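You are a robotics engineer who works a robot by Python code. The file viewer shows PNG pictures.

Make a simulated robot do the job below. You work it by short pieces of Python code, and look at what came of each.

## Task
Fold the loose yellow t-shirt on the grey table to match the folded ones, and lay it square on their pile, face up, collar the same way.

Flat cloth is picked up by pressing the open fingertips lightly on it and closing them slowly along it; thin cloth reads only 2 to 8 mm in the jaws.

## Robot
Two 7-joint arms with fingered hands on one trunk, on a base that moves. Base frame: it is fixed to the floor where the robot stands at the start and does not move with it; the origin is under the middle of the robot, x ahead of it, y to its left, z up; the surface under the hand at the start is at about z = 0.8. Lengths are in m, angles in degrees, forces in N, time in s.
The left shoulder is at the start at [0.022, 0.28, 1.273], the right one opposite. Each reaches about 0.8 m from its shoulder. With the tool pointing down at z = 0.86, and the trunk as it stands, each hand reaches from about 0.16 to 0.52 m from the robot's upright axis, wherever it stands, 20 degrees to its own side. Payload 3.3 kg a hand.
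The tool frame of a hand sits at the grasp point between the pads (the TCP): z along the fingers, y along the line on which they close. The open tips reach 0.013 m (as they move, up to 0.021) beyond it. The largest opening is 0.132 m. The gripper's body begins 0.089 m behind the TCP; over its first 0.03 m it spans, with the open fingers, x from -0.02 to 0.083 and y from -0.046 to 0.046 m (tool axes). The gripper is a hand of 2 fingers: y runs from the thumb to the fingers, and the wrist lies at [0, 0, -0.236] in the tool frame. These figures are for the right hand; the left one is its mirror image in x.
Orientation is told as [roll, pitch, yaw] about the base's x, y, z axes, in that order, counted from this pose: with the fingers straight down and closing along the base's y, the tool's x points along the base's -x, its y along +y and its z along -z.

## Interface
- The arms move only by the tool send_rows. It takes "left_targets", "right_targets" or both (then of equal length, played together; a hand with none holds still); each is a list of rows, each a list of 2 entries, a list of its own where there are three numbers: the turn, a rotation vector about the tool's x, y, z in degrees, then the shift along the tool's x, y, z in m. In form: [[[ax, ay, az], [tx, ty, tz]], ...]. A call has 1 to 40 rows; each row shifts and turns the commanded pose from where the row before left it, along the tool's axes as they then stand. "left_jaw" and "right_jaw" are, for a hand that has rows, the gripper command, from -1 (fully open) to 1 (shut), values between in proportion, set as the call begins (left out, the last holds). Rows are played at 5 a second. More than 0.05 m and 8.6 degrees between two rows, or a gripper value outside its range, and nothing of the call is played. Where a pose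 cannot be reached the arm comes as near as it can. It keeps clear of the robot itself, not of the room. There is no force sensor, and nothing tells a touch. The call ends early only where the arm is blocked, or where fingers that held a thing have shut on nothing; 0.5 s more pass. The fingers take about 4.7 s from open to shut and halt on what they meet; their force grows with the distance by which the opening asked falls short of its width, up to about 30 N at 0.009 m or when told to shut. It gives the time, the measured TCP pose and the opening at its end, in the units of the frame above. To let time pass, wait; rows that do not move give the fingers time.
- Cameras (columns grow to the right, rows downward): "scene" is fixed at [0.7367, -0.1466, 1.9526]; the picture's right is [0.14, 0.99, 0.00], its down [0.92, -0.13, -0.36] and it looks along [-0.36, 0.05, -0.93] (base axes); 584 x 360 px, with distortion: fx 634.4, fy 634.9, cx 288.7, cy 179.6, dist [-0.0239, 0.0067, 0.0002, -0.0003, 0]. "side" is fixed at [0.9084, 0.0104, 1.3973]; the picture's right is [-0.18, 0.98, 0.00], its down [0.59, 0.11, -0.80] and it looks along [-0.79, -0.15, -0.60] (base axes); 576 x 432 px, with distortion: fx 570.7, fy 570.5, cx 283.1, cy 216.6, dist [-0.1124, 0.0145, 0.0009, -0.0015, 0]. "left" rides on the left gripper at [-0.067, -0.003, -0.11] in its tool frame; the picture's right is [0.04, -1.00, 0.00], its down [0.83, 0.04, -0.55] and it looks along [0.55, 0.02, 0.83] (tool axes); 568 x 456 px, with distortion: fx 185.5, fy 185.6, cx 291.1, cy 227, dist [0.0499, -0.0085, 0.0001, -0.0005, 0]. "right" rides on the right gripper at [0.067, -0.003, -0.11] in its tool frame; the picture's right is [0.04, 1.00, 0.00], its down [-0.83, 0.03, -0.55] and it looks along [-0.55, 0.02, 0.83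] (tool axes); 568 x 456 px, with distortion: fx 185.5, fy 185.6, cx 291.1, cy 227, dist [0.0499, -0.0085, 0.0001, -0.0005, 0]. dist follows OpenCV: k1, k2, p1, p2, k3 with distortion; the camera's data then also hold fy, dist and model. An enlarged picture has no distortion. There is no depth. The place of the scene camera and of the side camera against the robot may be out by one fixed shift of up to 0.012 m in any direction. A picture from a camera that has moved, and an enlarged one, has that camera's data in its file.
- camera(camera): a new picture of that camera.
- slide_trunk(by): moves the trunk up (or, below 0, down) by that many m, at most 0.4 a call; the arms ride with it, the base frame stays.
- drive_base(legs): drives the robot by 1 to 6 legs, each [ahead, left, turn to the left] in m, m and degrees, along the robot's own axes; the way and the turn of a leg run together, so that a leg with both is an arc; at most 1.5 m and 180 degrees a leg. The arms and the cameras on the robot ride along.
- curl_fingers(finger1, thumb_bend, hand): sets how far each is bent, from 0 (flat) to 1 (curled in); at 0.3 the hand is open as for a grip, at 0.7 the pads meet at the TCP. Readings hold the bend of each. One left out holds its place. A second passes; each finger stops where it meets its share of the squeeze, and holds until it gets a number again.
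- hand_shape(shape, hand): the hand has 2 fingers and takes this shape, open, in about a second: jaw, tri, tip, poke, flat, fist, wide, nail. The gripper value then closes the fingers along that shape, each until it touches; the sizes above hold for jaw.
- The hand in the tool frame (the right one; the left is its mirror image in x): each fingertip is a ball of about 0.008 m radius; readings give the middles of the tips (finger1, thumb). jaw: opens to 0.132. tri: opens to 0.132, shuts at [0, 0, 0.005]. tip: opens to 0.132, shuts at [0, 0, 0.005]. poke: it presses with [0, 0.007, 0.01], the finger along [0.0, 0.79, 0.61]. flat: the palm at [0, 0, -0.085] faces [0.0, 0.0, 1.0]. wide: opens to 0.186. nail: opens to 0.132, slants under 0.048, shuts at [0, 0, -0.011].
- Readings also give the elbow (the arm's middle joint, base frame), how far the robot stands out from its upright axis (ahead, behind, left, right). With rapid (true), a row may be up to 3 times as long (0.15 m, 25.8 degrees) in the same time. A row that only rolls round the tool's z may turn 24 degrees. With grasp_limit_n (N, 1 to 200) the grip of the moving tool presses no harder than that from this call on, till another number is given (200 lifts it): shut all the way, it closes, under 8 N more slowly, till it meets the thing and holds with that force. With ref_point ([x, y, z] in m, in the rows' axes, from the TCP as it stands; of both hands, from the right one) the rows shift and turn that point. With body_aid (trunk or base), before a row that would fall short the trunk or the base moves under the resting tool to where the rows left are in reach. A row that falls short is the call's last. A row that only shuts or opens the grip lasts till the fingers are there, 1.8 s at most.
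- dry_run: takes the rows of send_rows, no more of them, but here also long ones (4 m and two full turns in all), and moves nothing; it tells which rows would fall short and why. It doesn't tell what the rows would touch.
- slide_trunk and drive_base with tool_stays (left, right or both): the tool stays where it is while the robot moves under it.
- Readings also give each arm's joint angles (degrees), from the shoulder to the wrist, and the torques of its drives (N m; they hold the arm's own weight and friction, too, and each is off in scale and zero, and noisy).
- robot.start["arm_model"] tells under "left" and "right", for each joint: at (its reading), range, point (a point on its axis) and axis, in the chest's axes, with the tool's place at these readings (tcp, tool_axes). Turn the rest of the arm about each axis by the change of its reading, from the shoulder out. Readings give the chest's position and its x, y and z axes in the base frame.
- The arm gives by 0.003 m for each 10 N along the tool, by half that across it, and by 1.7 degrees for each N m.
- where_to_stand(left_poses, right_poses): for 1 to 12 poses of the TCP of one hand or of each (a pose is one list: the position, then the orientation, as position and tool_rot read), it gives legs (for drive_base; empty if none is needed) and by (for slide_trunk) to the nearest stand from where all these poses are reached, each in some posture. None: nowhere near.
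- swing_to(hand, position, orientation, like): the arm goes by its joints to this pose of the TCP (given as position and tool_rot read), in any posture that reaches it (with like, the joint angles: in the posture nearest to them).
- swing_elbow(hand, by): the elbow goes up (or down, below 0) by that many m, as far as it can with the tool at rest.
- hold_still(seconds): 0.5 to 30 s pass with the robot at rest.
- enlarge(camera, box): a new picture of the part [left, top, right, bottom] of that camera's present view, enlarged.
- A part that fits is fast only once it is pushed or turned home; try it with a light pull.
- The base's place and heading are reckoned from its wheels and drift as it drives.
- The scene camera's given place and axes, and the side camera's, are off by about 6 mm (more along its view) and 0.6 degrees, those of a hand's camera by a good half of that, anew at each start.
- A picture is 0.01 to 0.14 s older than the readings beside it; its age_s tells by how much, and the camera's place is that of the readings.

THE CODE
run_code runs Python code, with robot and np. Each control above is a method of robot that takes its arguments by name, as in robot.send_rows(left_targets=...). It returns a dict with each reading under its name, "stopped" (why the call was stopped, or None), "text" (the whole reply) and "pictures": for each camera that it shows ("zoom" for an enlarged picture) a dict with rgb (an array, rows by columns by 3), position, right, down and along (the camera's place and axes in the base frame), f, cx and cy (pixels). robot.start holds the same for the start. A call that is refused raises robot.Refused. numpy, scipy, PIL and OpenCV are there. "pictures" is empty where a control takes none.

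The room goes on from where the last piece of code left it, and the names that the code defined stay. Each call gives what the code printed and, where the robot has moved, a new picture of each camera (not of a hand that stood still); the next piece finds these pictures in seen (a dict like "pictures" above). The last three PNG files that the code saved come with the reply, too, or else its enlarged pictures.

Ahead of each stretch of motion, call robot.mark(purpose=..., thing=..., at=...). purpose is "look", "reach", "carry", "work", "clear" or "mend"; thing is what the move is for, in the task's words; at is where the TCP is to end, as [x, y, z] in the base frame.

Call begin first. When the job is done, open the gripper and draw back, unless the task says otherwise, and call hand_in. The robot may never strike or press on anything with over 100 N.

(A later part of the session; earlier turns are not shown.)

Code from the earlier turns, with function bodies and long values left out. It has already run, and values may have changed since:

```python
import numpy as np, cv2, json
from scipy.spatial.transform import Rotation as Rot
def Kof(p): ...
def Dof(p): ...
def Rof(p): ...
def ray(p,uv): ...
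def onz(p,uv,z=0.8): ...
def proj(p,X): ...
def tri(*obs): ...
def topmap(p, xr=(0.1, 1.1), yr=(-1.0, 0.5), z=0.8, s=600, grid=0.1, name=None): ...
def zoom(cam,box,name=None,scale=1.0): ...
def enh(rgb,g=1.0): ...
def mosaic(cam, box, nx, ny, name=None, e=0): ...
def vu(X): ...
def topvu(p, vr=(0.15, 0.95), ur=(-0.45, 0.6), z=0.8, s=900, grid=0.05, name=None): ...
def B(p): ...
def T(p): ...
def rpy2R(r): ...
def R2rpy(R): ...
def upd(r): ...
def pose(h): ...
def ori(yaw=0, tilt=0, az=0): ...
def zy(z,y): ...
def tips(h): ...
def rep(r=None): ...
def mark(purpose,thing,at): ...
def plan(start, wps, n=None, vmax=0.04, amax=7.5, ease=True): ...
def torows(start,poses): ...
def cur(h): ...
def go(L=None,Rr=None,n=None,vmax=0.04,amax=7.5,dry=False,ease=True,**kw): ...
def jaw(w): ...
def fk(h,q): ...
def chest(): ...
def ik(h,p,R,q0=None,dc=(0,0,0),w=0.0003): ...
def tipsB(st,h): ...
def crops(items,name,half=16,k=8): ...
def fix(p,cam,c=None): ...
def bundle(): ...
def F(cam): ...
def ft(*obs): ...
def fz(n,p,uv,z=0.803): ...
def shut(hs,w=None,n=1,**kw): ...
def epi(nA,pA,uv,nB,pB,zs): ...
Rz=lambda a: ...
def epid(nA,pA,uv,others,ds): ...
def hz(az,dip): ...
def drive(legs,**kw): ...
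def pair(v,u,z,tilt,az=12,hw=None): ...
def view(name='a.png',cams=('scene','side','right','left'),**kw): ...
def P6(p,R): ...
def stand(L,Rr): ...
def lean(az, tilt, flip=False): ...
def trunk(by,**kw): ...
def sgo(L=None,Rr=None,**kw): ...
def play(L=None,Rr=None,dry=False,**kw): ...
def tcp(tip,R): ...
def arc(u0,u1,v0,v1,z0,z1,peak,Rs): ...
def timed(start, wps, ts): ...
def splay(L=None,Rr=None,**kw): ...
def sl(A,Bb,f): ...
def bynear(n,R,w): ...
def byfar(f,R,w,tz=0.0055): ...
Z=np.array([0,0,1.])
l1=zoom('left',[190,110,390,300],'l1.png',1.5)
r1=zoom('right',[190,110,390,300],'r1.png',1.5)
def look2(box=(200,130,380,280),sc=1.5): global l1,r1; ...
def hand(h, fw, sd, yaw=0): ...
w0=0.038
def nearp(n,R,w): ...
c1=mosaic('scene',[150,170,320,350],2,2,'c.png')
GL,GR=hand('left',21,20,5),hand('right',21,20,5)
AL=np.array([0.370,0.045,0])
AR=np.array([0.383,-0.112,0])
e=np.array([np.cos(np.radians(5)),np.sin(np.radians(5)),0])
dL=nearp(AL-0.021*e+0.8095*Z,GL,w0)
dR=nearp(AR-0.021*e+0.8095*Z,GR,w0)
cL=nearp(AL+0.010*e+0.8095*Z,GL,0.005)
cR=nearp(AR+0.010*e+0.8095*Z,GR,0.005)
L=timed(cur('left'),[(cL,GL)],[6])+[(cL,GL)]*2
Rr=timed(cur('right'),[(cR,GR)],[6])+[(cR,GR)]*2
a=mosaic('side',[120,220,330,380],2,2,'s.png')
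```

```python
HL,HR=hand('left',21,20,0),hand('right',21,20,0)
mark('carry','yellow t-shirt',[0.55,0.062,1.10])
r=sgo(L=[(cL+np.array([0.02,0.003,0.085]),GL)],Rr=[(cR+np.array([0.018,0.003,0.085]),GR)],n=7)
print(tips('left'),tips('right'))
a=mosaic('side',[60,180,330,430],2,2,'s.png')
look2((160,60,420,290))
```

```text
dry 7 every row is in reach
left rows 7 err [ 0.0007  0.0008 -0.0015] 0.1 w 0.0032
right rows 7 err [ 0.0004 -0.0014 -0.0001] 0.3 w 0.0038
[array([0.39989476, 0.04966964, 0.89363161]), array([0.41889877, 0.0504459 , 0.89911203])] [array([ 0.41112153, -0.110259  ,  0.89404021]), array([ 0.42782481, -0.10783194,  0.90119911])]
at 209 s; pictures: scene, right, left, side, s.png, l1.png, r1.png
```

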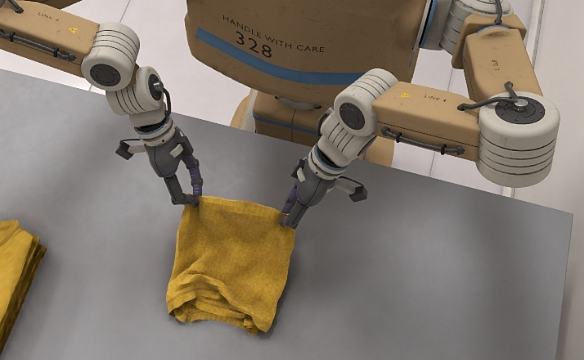

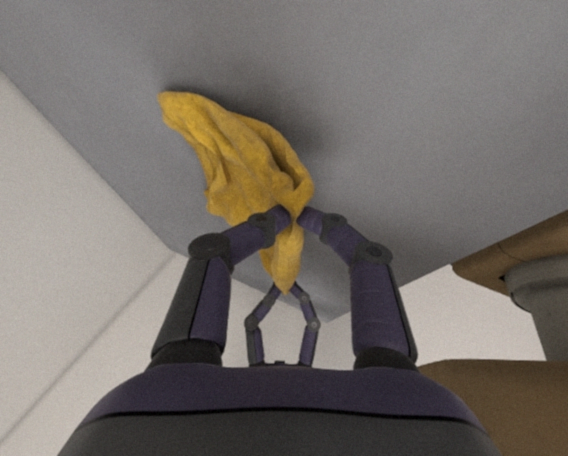

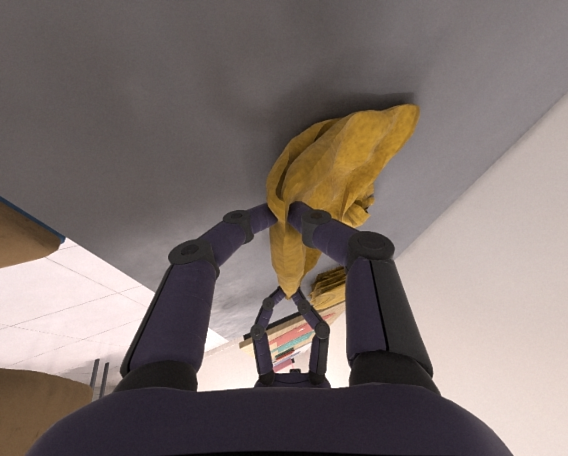

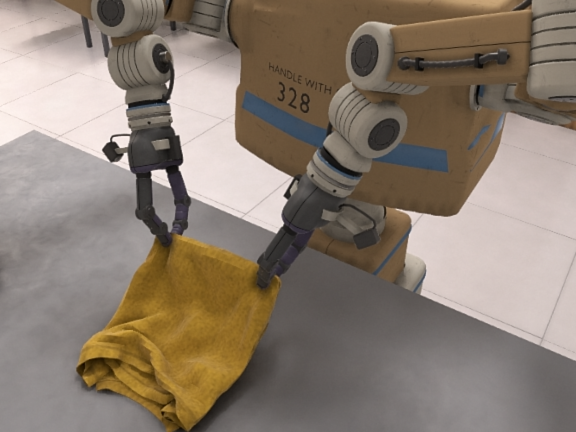

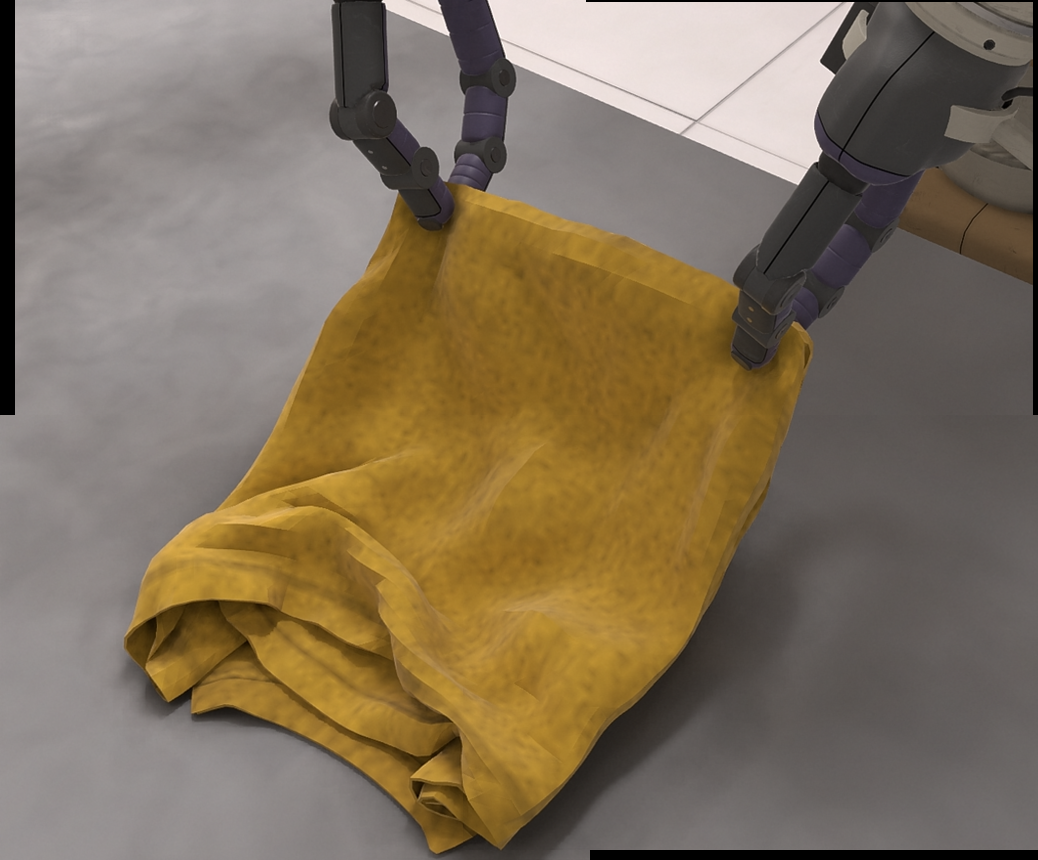

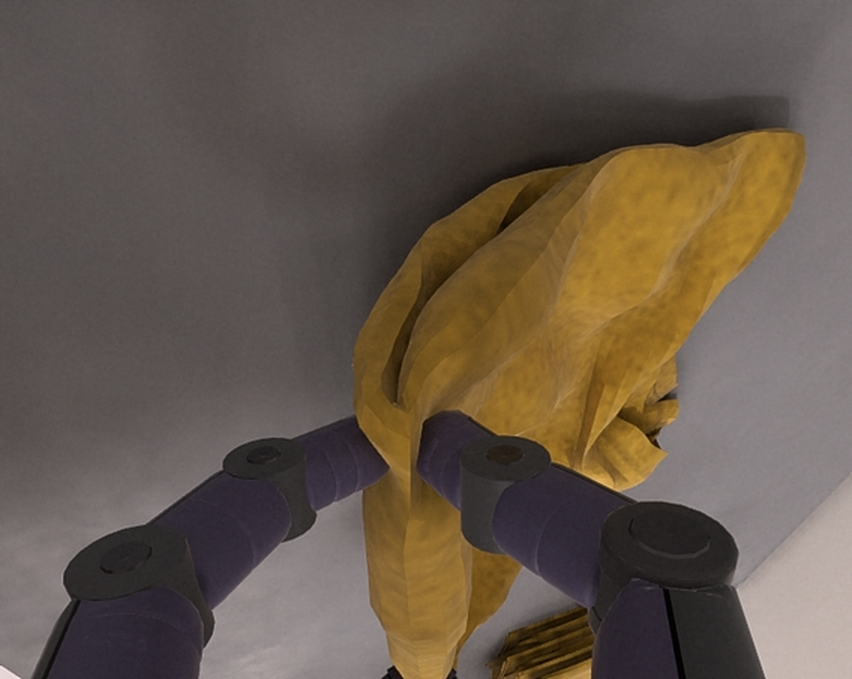

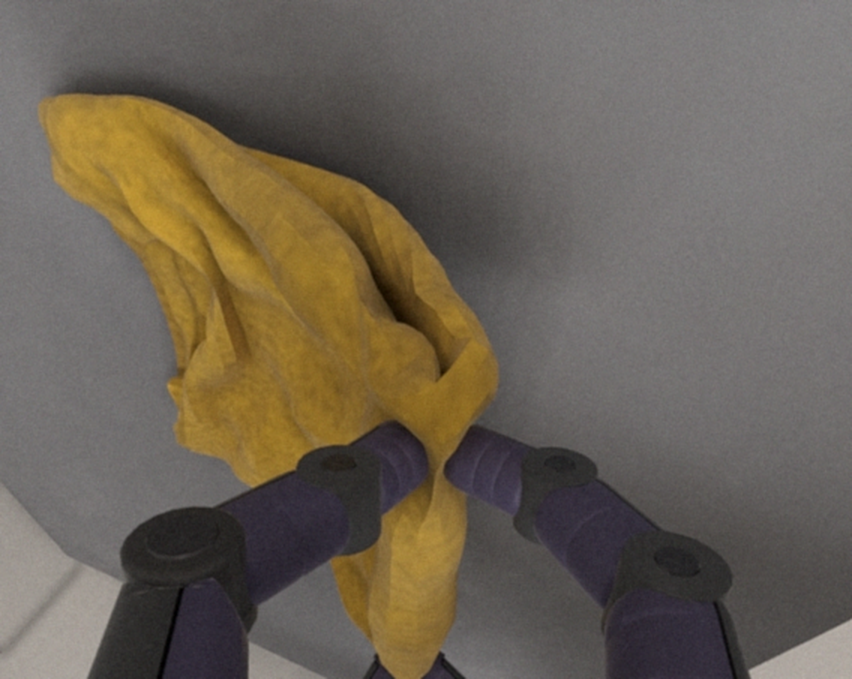

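```python
HWF=0.0805
def pr(v,u,z,fw,yaw=0,sdL=20,sdR=20,hw=None):
    hw=hw or HWF; n=np.array([-np.sin(np.radians(yaw)),np.cos(np.radians(yaw)),0]); c=np.array([v,u,z])
    return (c+hw*n,hand('left',fw,sdL,yaw)),(c-hw*n,hand('right',fw,sdR,yaw))
print(np.linalg.norm(cur('left')[0]-cur('right')[0]))
W=[pr(0.465,-0.025,0.99,24,5),pr(0.52,-0.03,1.07,28,6),pr(0.53,-0.095,1.13,32,10)]
L=timed(cur('left'),[w[0] for w in W],[6,12,19]); Rr=timed(cur('right'),[w[1] for w in W],[6,12,19])
r=play(L,Rr,dry=True)
# the poses at the pile, as seen from the present stand
def virt(pR,bv,bu,hd):
    Q=Rot.from_euler('z',-hd+0.2,degrees=True).as_matrix(); p,R=pR
    return (Q@(p-np.array([bv,bu,0]))+np.array([0.0615,-0.0083,0]),Q@R)
for bv,bu,hd in [(0.08,-0.30,-10),(0.085,-0.30,-6),(0.075,-0.27,-12)]:
  for fw in (30,38,45):
    W2=[pr(0.53,-0.471,1.10,30,0),pr(0.65,-0.471,1.02,fw,0),pr(0.745,-0.471,0.89,fw,0,22,10)]
    print(bv,bu,hd,fw,end=' ')
    r=go(L=[W[-1][0]]+[virt(w[0],bv,bu,hd) for w in W2],Rr=[W[-1][1]]+[virt(w[1],bv,bu,hd) for w in W2],dry=True)
```

```text
0.16080457808752113
dry 19 every row is in reach
0.08 -0.3 -10 30 dry 26 right hand would fall short: row 25, 26 (row 25: joint 3 at its end (1 is at the shoulder); short by 0.011 m and 1.0 degrees; the last pose is in reach with the trunk moved by -0.05 m; with body_aid the robot looks for a place from which the rows are in reach)
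0.08 -0.3 -10 38 dry 26 every row is in reach
0.08 -0.3 -10 45 dry 26 every row is in reach
0.085 -0.3 -6 30 dry 25 left hand would fall short: row 23, 24, 25 (row 23: the arm would meet the robot's body; short by 0.027 m and 0.0 degrees; no clear posture reaches the last pose from here; it does with the base 0.1 m ahead and 0.0 to the left; it does with the tool turned by [-14.0, -25.0, 10.0] degrees about the base axes; with body_aid the robot looks for a place from which the rows are in reach)
0.085 -0.3 -6 38 dry 25 every row is in reach
0.085 -0.3 -6 45 dry 25 every row is in reach
0.075 -0.27 -12 30 dry 24 left hand would fall short: row 23 (row 23: the arm would meet the robot's body; short by 0.017 m and 0.0 degrees; another posture of the arm reaches the last pose; with body_aid the robot looks for a place from which the rows are in reach)
right hand would fall short: row 22, 23, 24 (row 22: joint 3 at its end (1 is at the shoulder); short by 0.024 m and 2.0 degrees; no clear posture reaches the last pose from here; it does with the base 0.1 m ahead and 0.0 to the left; it does with the tool turned by [-3.0, -29.0, -5.0] degrees about the base axes; with body_aid the robot looks for a place f
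0.075 -0.27 -12 38 dry 24 every row is in reach
0.075 -0.27 -12 45 dry 24 every row is in reach
at 209 s; pictures: scene, side
```

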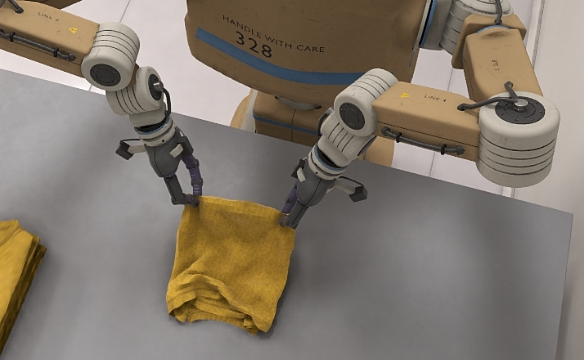

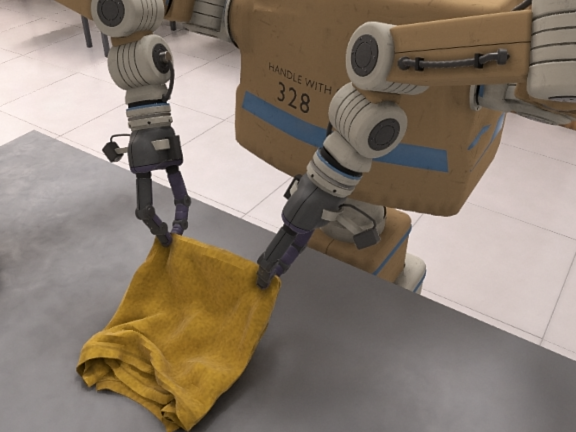

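```python
mark('carry','yellow t-shirt',W[-1][0][0])
r=splay(L,Rr)
print(tips('left'),tips('right'))
a=mosaic('side',[20,90,300,400],2,2,'s.png')
look2((160,20,420,290))
```

```text
dry 19 every row is in reach
left rows 19 err [-0.0005  0.0007 -0.001 ] 0.3 w 0.0032
right rows 19 err [-0.0016 -0.002  -0.0001] 0.5 w 0.0036
[array([ 0.50864646, -0.01794728,  1.11996511]), array([ 0.52612669, -0.01575912,  1.12898972])] [array([ 0.53567036, -0.17634632,  1.11997523]), array([ 0.55042833, -0.17281052,  1.13026311])]
at 215 s; pictures: scene, right, left, side, s.png, l1.png, r1.png
```

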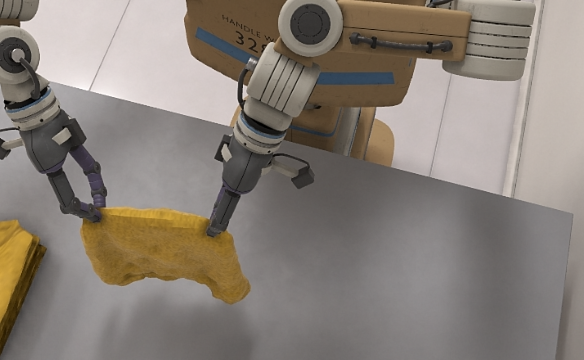

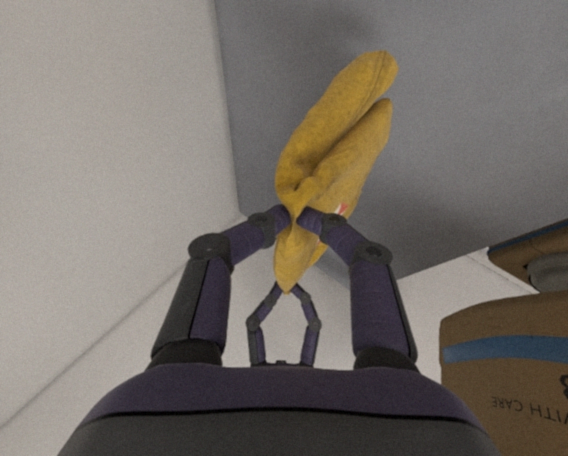

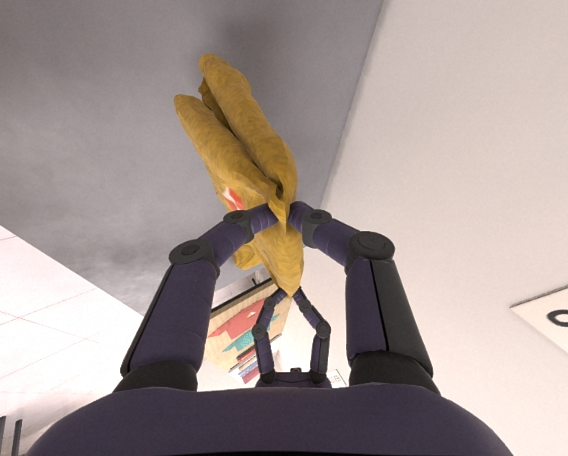

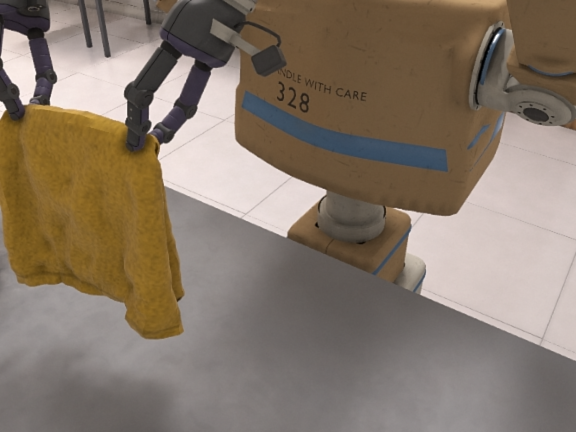

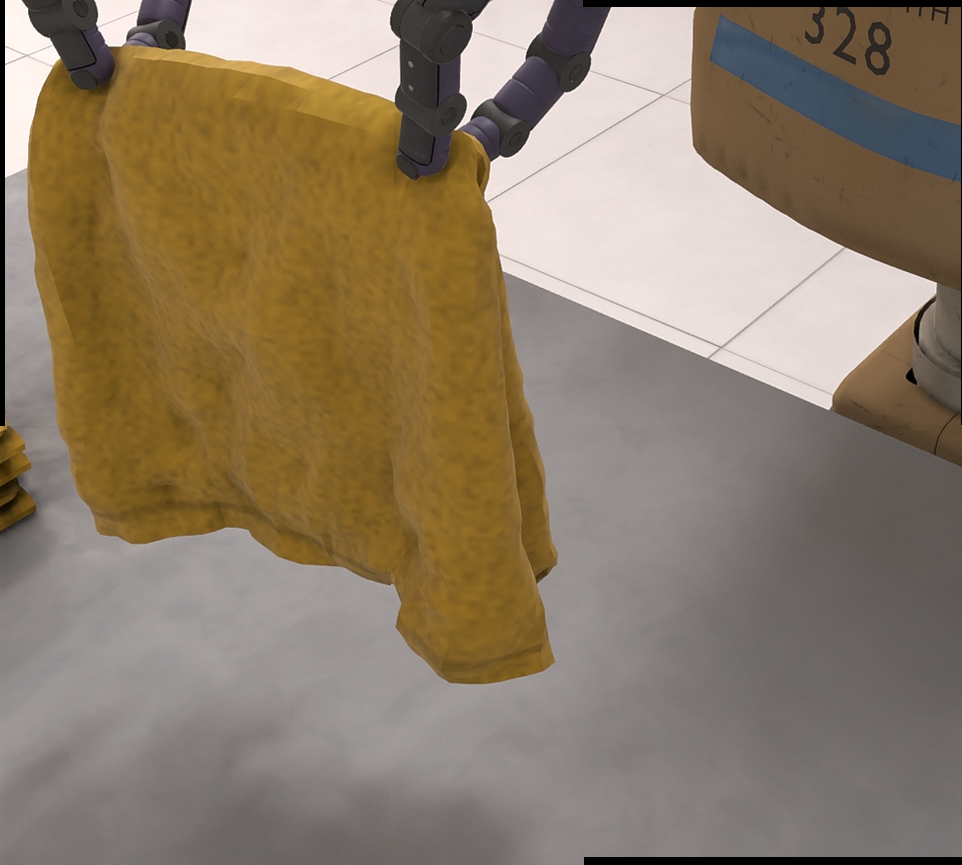

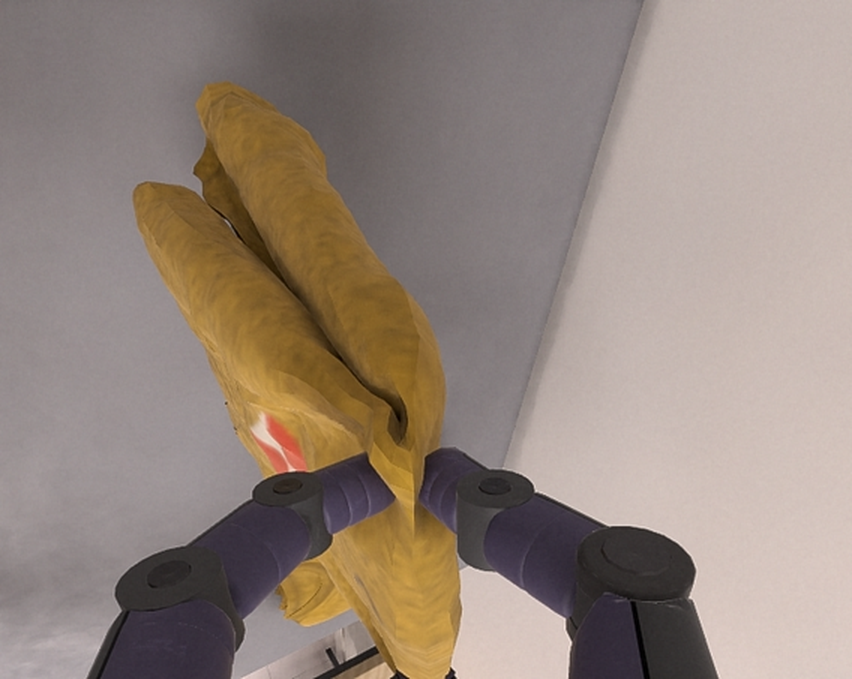

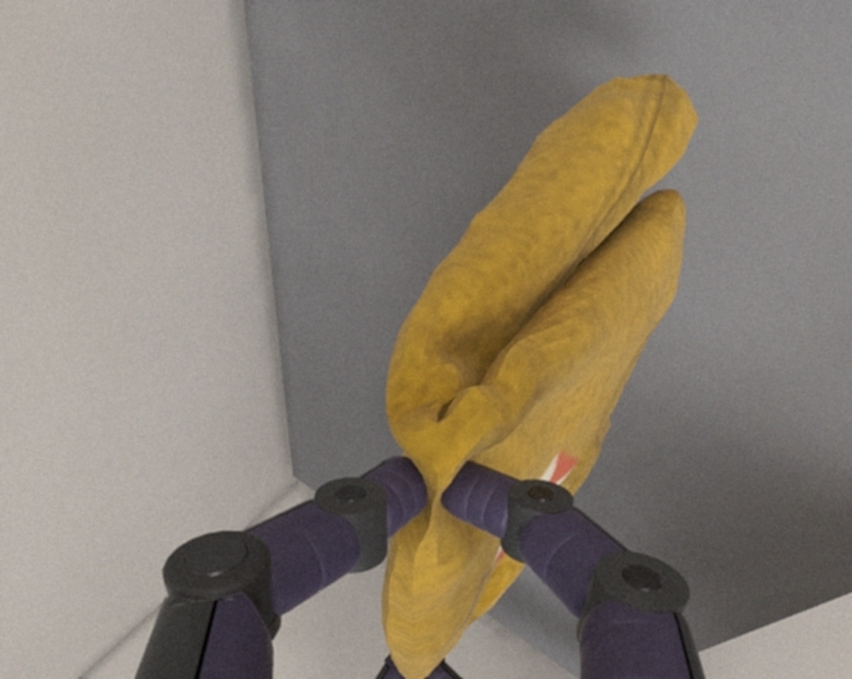

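```python
c1=mosaic('scene',[60,190,280,320],2,2,'c.png')
l2=zoom('left',[160,40,300,200],'l1.png',1.6)
r2=zoom('right',[280,35,420,200],'r1.png',1.6)
print(T(l2['position']),T(r2['position']))
```

```text
[0.45903552 0.07582926 1.1991    ] [ 0.51896108 -0.28293103  1.1977    ]
at 215 s; pictures: c.png, l1.png, r1.png
```

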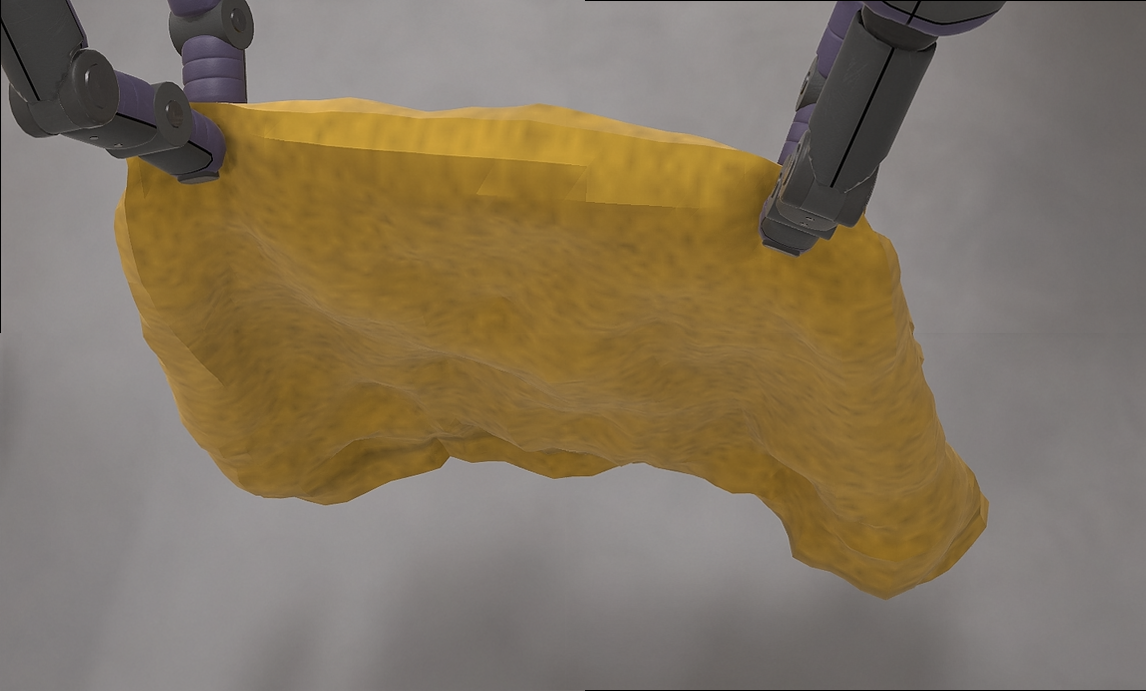

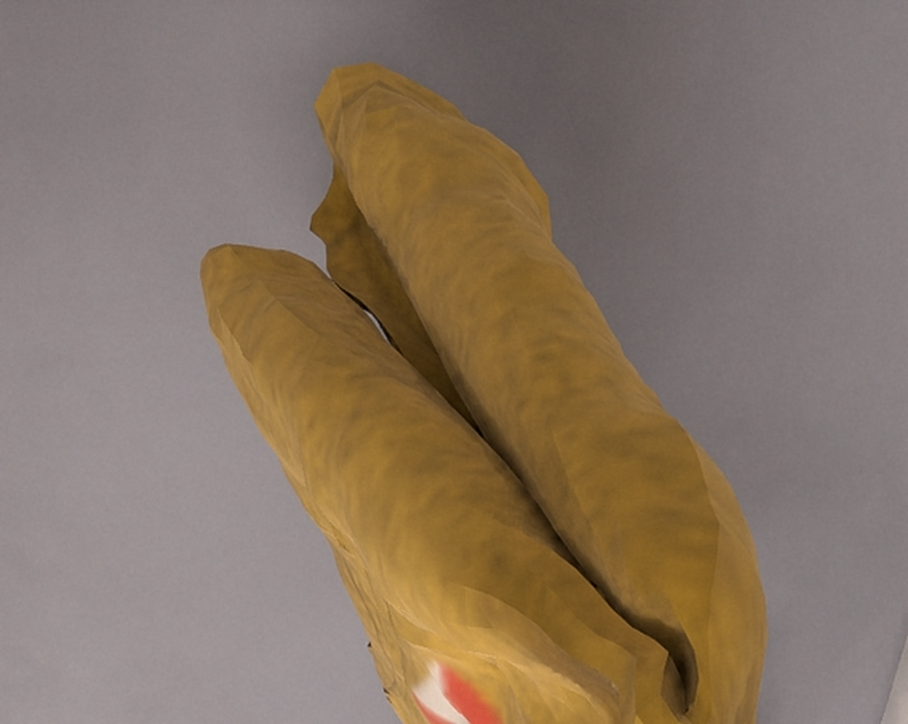

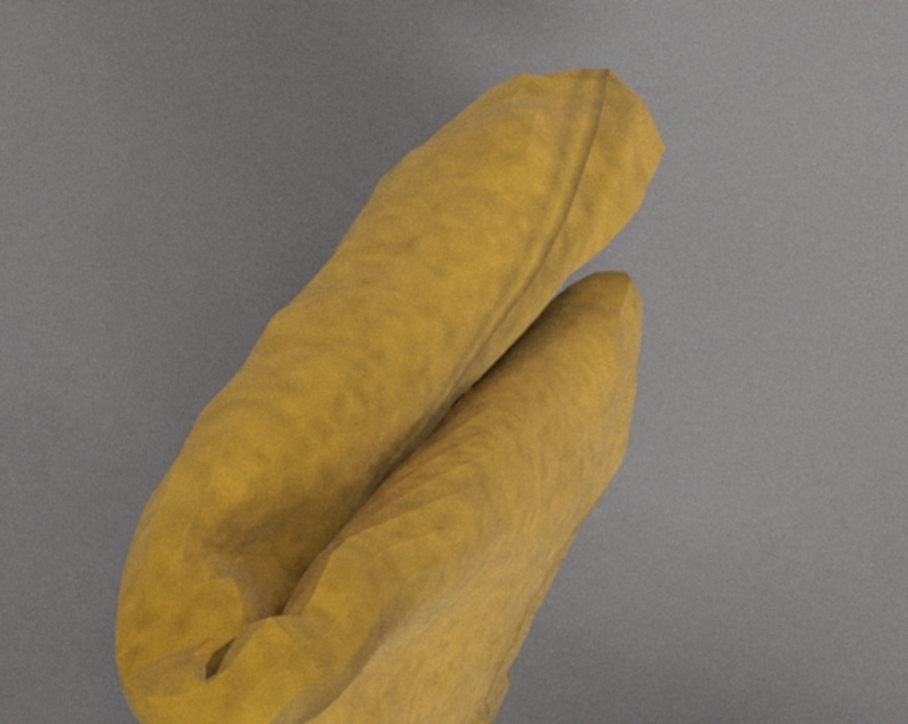

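```python
S=lambda uv:np.array(uv)/1.6
print('L hem outer',ft(('side',a,(553,662)),('scene',c1,(987,515)),('left',l2,S((335,68)))))
print('L hem outer2',ft(('side',a,(553,662)),('scene',c1,(987,515))))
print('L hem front',ft(('side',a,(452,683)),('scene',c1,(886,598))))
print('L hem in',ft(('side',a,(397,627)),('scene',c1,(794,556))))
print('mid notch',ft(('side',a,(240,528)),('scene',c1,(450,457))))
print('R hem front',ft(('side',a,(135,543)),('scene',c1,(328,504))))
print('R hem outer',ft(('side',a,(100,533)),('scene',c1,(262,496)),('right',r2,S((528,73)))))
print('L shoulder',ft(('side',a,(556,563)),('left',l2,S((212,250)))))
for z in (0.88,0.90,0.92):
    print(z,'R sh',fz('right',r2,S((627,275)),z),'R hem',fz('right',r2,S((608,69)),z),fz('right',r2,S((664,148)),z),'L flap',fz('left',l2,S((311,229)),z))
```

```text
L hem outer (array([0.5427, 0.0297, 0.9066]), [0.0024, 0.0038, 0.0031])
L hem outer2 (array([0.5471, 0.0322, 0.9151]), [0.0012, 0.0012])
L hem front (array([0.5816, 0.01  , 0.9204]), [0.0012, 0.0012])
L hem in (array([ 0.5794, -0.0202,  0.933 ]), [0.0006, 0.0006])
mid notch (array([ 0.5737, -0.1359,  0.9202]), [0.0046, 0.0046])
R hem front (array([ 0.6006, -0.1713,  0.9145]), [0.0012, 0.0012])
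R hem outer (array([ 0.5978, -0.2057,  0.8944]), [0.0048, 0.0073, 0.0044])
L shoulder (array([ 0.5006, -0.0054,  0.9132]), [0.0013, 0.0013])
0.88 R sh [ 0.5451 -0.1743  0.88  ] R hem [ 0.5775 -0.2127  0.88  ] [ 0.5539 -0.2034  0.88  ] L flap [ 0.5322 -0.0094  0.88  ]
0.9 R sh [ 0.5434 -0.181   0.9   ] R hem [ 0.5738 -0.2171  0.9   ] [ 0.5516 -0.2084  0.9   ] L flap [ 0.5277 -0.0041  0.9   ]
0.92 R sh [ 0.5417 -0.1878  0.92  ] R hem [ 0.5701 -0.2215  0.92  ] [ 0.5494 -0.2133  0.92  ] L flap [0.5232 0.0012 0.92  ]
at 215 s; pictures: none, as the robot has not moved
```

```python
mark('carry','yellow t-shirt',[0.52,-0.39,1.13])
r=drive([[0.036,-0.29,-10.2]])
print(r['text'][:300])
print(tips('left'),tips('right'))
l1=mosaic('left',[100,0,440,300],2,2,'l1.png'); r1=mosaic('right',[130,0,470,300],2,2,'r1.png')
c1=mosaic('scene',[0,120,160,360],1,2,'c.png')
```

```text
left vuz [ 0.5182 -0.3843  1.1289] z [ 0.49 -0.35 -0.8 ] y [-0.85  0.   -0.53] w 0.0032 q [144.4, 2.6, -97.0, 86.6, -69.3, 17.8, 7.1] elb [ 0.33 -0.08  1.34]
right vuz [ 0.5152 -0.5479  1.1308] z [ 0.5   0.34 -0.79] y [-0.84  0.   -0.54] w 0.0036 q [140.2, 36.5, -100.0, 94.4, -66.4, 26.9, -34.1] elb [ 0.2  -0.76  1.29]
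t 216.9 base [ 0.0703 -0.3002] -10.0 chest [ 0.086 -0.302  1.112] [0.51, 0.29, 0.34, 0.5]
clock: 216.9
left_position: [0.322, -0.5591, 1.1289]
left_tool_rot: [-33.6, 17.1, 55.2]
left_gripper_width: 0.0032
left_shape: jaw
left_bend: [0.68, 0.7]
left_fingertips: [[0.0002, 0.011, 0.0041], [0.0005, -0.0087, 0.006]]
left_joint angles: [144.4, 2.6, -97.0, 86.6, -69.3, 17.8, 7.1]
left_joint tor
[array([ 0.51088941, -0.38590773,  1.11987659]), array([ 0.52849169, -0.38692301,  1.12887209])] [array([ 0.50806918, -0.54613541,  1.12134424]), array([ 0.52376031, -0.54596988,  1.13114685])]
Traceback (most recent call last):
  File "code107", line 5, in <module>
    l1=mosaic('left',[100,0,440,300],2,2,'l1.png'); r1=mosaic('right',[130,0,470,300],2,2,'r1.png')
  File "code3", line 17, in mosaic
    ps.append(zoom(cam,[xs[i]-2,ys[j]-2,xs[i+1]+2,ys[j+1]+2]))
              ~~~~^^^^^^^^^^^^^^^^^^^^^^^^^^^^^^^^^^^^^^^^^^^
  File "code3", line 3, in zoom
    r=robot.enlarge(camera=cam,box=[int(b) for b in box]); p=r['pictures']['zoom']
Refused: -2 is not a number from 0 to 456
at 217 s; pictures: scene, right, left, side
```

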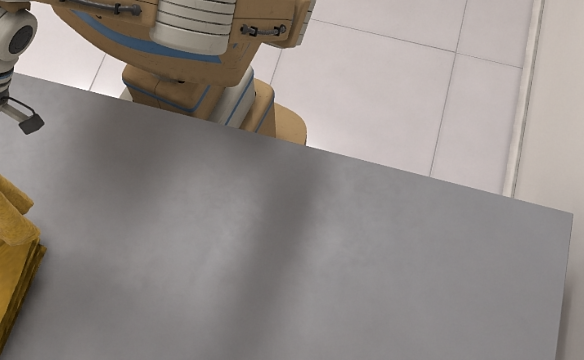

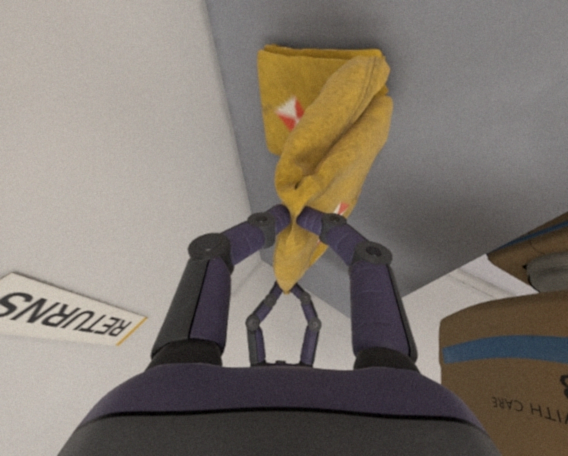

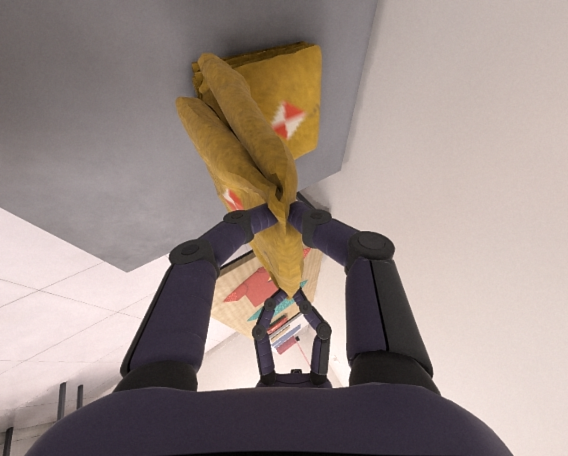

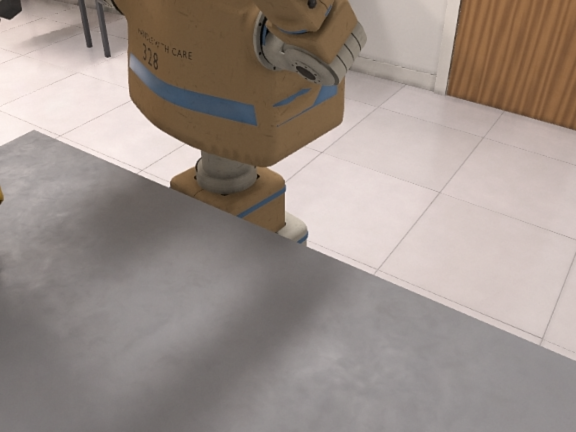

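```python
rep()
l1=mosaic('left',[160,25,350,200],2,2,'l1.png'); r1=mosaic('right',[235,25,425,200],2,2,'r1.png')
c1=mosaic('scene',[3,150,100,355],1,2,'c.png')
print(T(l1['position']),T(r1['position']))
```

```text
left vuz [ 0.5182 -0.3843  1.1289] z [ 0.49 -0.35 -0.8 ] y [-0.85  0.   -0.53] w 0.0032 q [144.4, 2.6, -97.0, 86.6, -69.3, 17.8, 7.1] elb [ 0.33 -0.08  1.34]
right vuz [ 0.5152 -0.5479  1.1308] z [ 0.5   0.34 -0.79] y [-0.84  0.   -0.54] w 0.0036 q [140.2, 36.5, -100.0, 94.4, -66.4, 26.9, -34.1] elb [ 0.2  -0.76  1.29]
t 216.9 base [ 0.0703 -0.3002] -10.0 chest [ 0.086 -0.302  1.112] [0.51, 0.29, 0.34, 0.5]
[ 0.47890915 -0.28736986  1.1993    ] [ 0.47274597 -0.65087664  1.1985    ]
at 219 s; pictures: l1.png, r1.png, c.png
```

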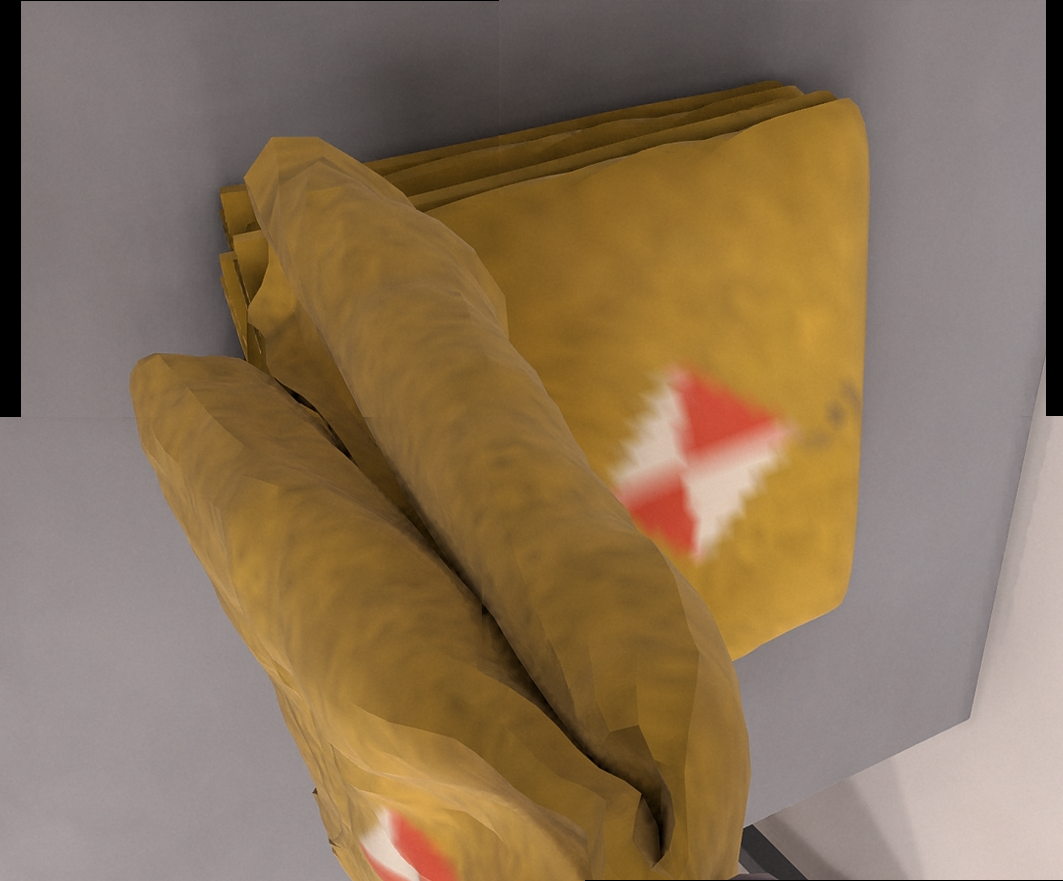

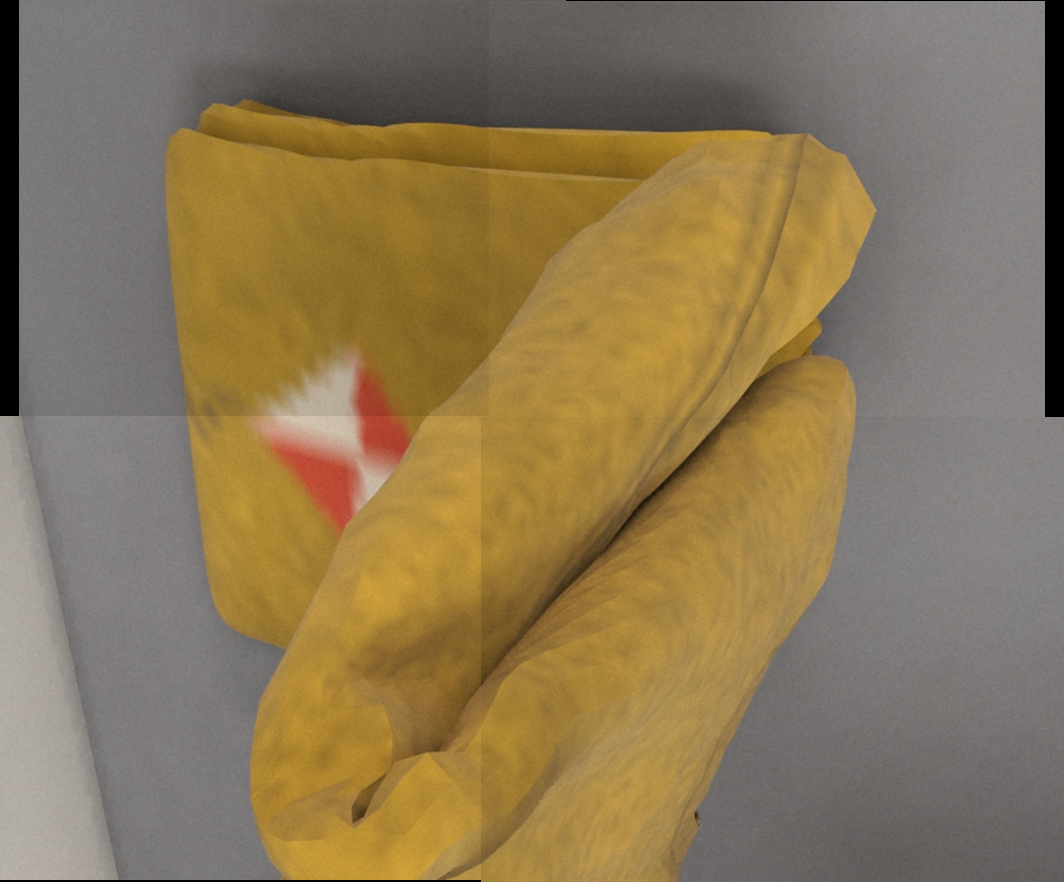

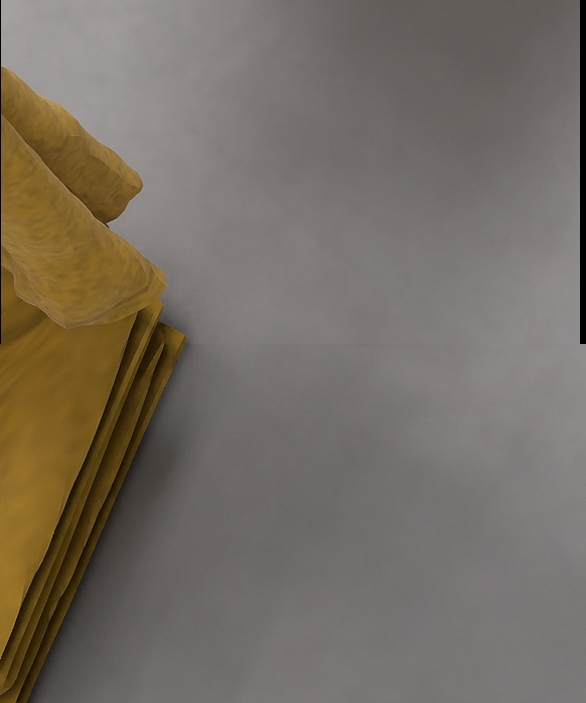

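```python
for nm,ul,ur in [('print centre',(686,465),(360,455)),('print far',(795,431),(250,422)),('print right',(698,562),(355,346)),('print left',(675,366),(343,535)),('far left top',(858,110),(220,615)),('far right top',(843,602),(175,135))]:
    print(nm,ft(('left',l1,ul),('right',r1,ur)))
print('left cam, z .848'); 
for uv in [(868,160),(862,400),(852,560),(843,602),(735,660),(850,100),(720,138),(600,163),(430,211)]: print(uv,fz('left',l1,uv,0.848))
print('bottom',fz('left',l1,(222,188),0.803),fz('left',l1,(775,81),0.808),'mid',fz('left',l1,(234,236),0.82),'top hem',fz('left',l1,(221,255),0.835))
print('right cam')
for uv in [(166,180),(185,390),(210,590),(180,130),(350,160),(640,180),(285,648),(818,322)]: print(uv,fz('right',r1,uv,0.848))
print('2nd',fz('right',r1,(212,104),0.833),fz('right',r1,(760,131),0.83))
print('table corner',fz('left',l1,(970,717),0.801))
print('scene',fz('scene',c1,(185,338),0.803),fz('scene',c1,(30,700),0.803))
print('L hem outer',ft(('left',l1,(275,138)),('scene',c1,(166,272))),'L sh',ft(('left',l1,(138,362)),('scene',c1,(142,183))))
PILE_L,PILE_R=l1,r1
```

```text
print centre (array([ 0.6842, -0.4709,  0.8476]), [0.0015, 0.0015])
print far (array([ 0.7366, -0.4708,  0.8505]), [0.0011, 0.0011])
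print right (array([ 0.6857, -0.51  ,  0.8516]), [0.0008, 0.0008])
print left (array([ 0.6871, -0.4364,  0.8464]), [0.0023, 0.0023])
far left top (array([ 0.76  , -0.3744,  0.8503]), [0.0011, 0.0011])
far right top (array([ 0.7666, -0.5577,  0.8515]), [0.0025, 0.0025])
left cam, z .848
(868, 160) [ 0.7694 -0.3894  0.848 ]
(862, 400) [ 0.7751 -0.4694  0.848 ]
(852, 560) [ 0.7765 -0.5409  0.848 ]
(843, 602) [ 0.7727 -0.5617  0.848 ]
(735, 660) [ 0.7068 -0.5686  0.848 ]
(850, 100) [ 0.7596 -0.3721  0.848 ]
(720, 138) [ 0.7062 -0.3742  0.848 ]
(600, 163) [ 0.6612 -0.3736  0.848 ]
(430, 211) [ 0.6028 -0.3756  0.848 ]
bottom [ 0.5553 -0.3705  0.803 ] [ 0.7563 -0.3719  0.808 ] mid [ 0.5507 -0.378   0.82  ] top hem [ 0.5426 -0.3779  0.835 ]
right cam
(166, 180) [ 0.7723 -0.5438  0.848 ]
(185, 390) [ 0.7714 -0.4739  0.848 ]
(210, 590) [ 0.7659 -0.3848  0.848 ]
(180, 130) [ 0.7638 -0.5589  0.848 ]
(350, 160) [ 0.6921 -0.5613  0.848 ]
(640, 180) [ 0.5922 -0.5715  0.848 ]
(285, 648) [ 0.7201 -0.3698  0.848 ]
(818, 322) [ 0.5296 -0.549   0.848 ]
2nd [ 0.7606 -0.5642  0.833 ] [ 0.5667 -0.5831  0.83  ]
table corner [ 0.9391 -0.7337  0.801 ]
scene [ 0.5608 -0.3667  0.803 ] [ 0.7607 -0.3658  0.803 ]
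L hem outer (array([ 0.5486, -0.3409,  0.9125]), [0.0009, 0.0009]) L sh (array([ 0.5042, -0.3792,  0.8964]), [0.0002, 0.0002])
at 219 s; pictures: none, as the robot has not moved
```

```python
UC=-0.470
LAY=[pr(0.480,UC,1.095,28,1),pr(0.478,UC,1.063,28,1),pr(0.535,UC,1.064,28,1),pr(0.59,UC,1.047,30,1),pr(0.648,UC,1.008,33,1,21,16),pr(0.70,UC,0.958,37,1,22,13),pr(0.735,UC,0.912,41,1,22,10),pr(0.748,UC,0.890,43,1,22,10),pr(0.768,UC,0.892,50,1,22,10)]
ts=[4,7,10,13,16,19,22,24,27]
L=timed(cur('left'),[w[0] for w in LAY],ts); Rr=timed(cur('right'),[w[1] for w in LAY],ts)
r=play(L,Rr,dry=True)
```

```text
dry 27 every row is in reach
at 219 s; pictures: scene, side
```

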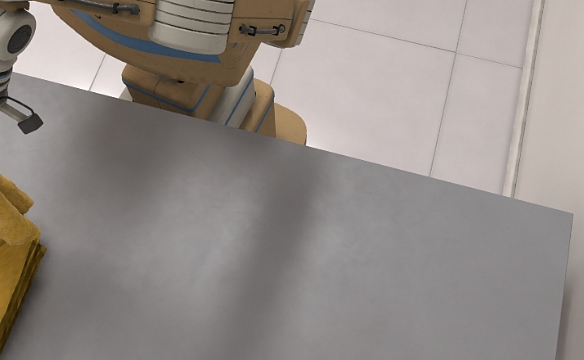

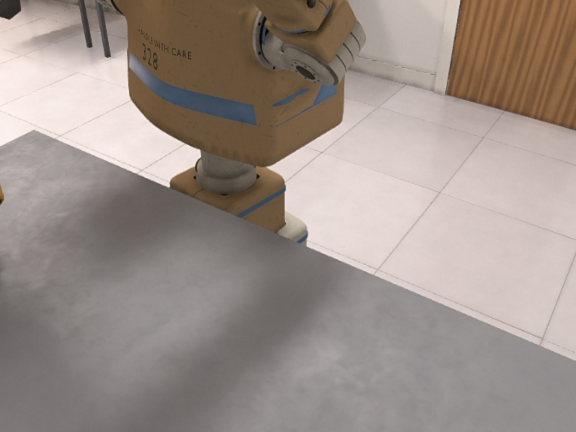

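```python
mark('carry','yellow t-shirt',LAY[-2][0][0])
r=splay(L[:14],Rr[:14])
print(tips('left'),tips('right'))
def lookp(bl=(100,20,360,290),br=(220,20,480,290)):
    global l1,r1,c1
    l1=mosaic('left',bl,2,2,'l1.png'); r1=mosaic('right',br,2,2,'r1.png'); c1=mosaic('scene',[3,170,100,357],1,2,'c.png')
lookp()
```

```text
dry 14 every row is in reach
left rows 14 err [ 0.0002 -0.0019  0.0007] 0.3 w 0.0032
right rows 14 err [-0.0003 -0.0019 -0.    ] 0.2 w 0.0036
[array([ 0.6006572 , -0.39306536,  1.02837606]), array([ 0.61840457, -0.39376986,  1.03711246])] [array([ 0.60303707, -0.55088653,  1.02727894]), array([ 0.61893991, -0.55038797,  1.03672253])]
at 223 s; pictures: scene, right, left, side, l1.png, r1.png, c.png
```

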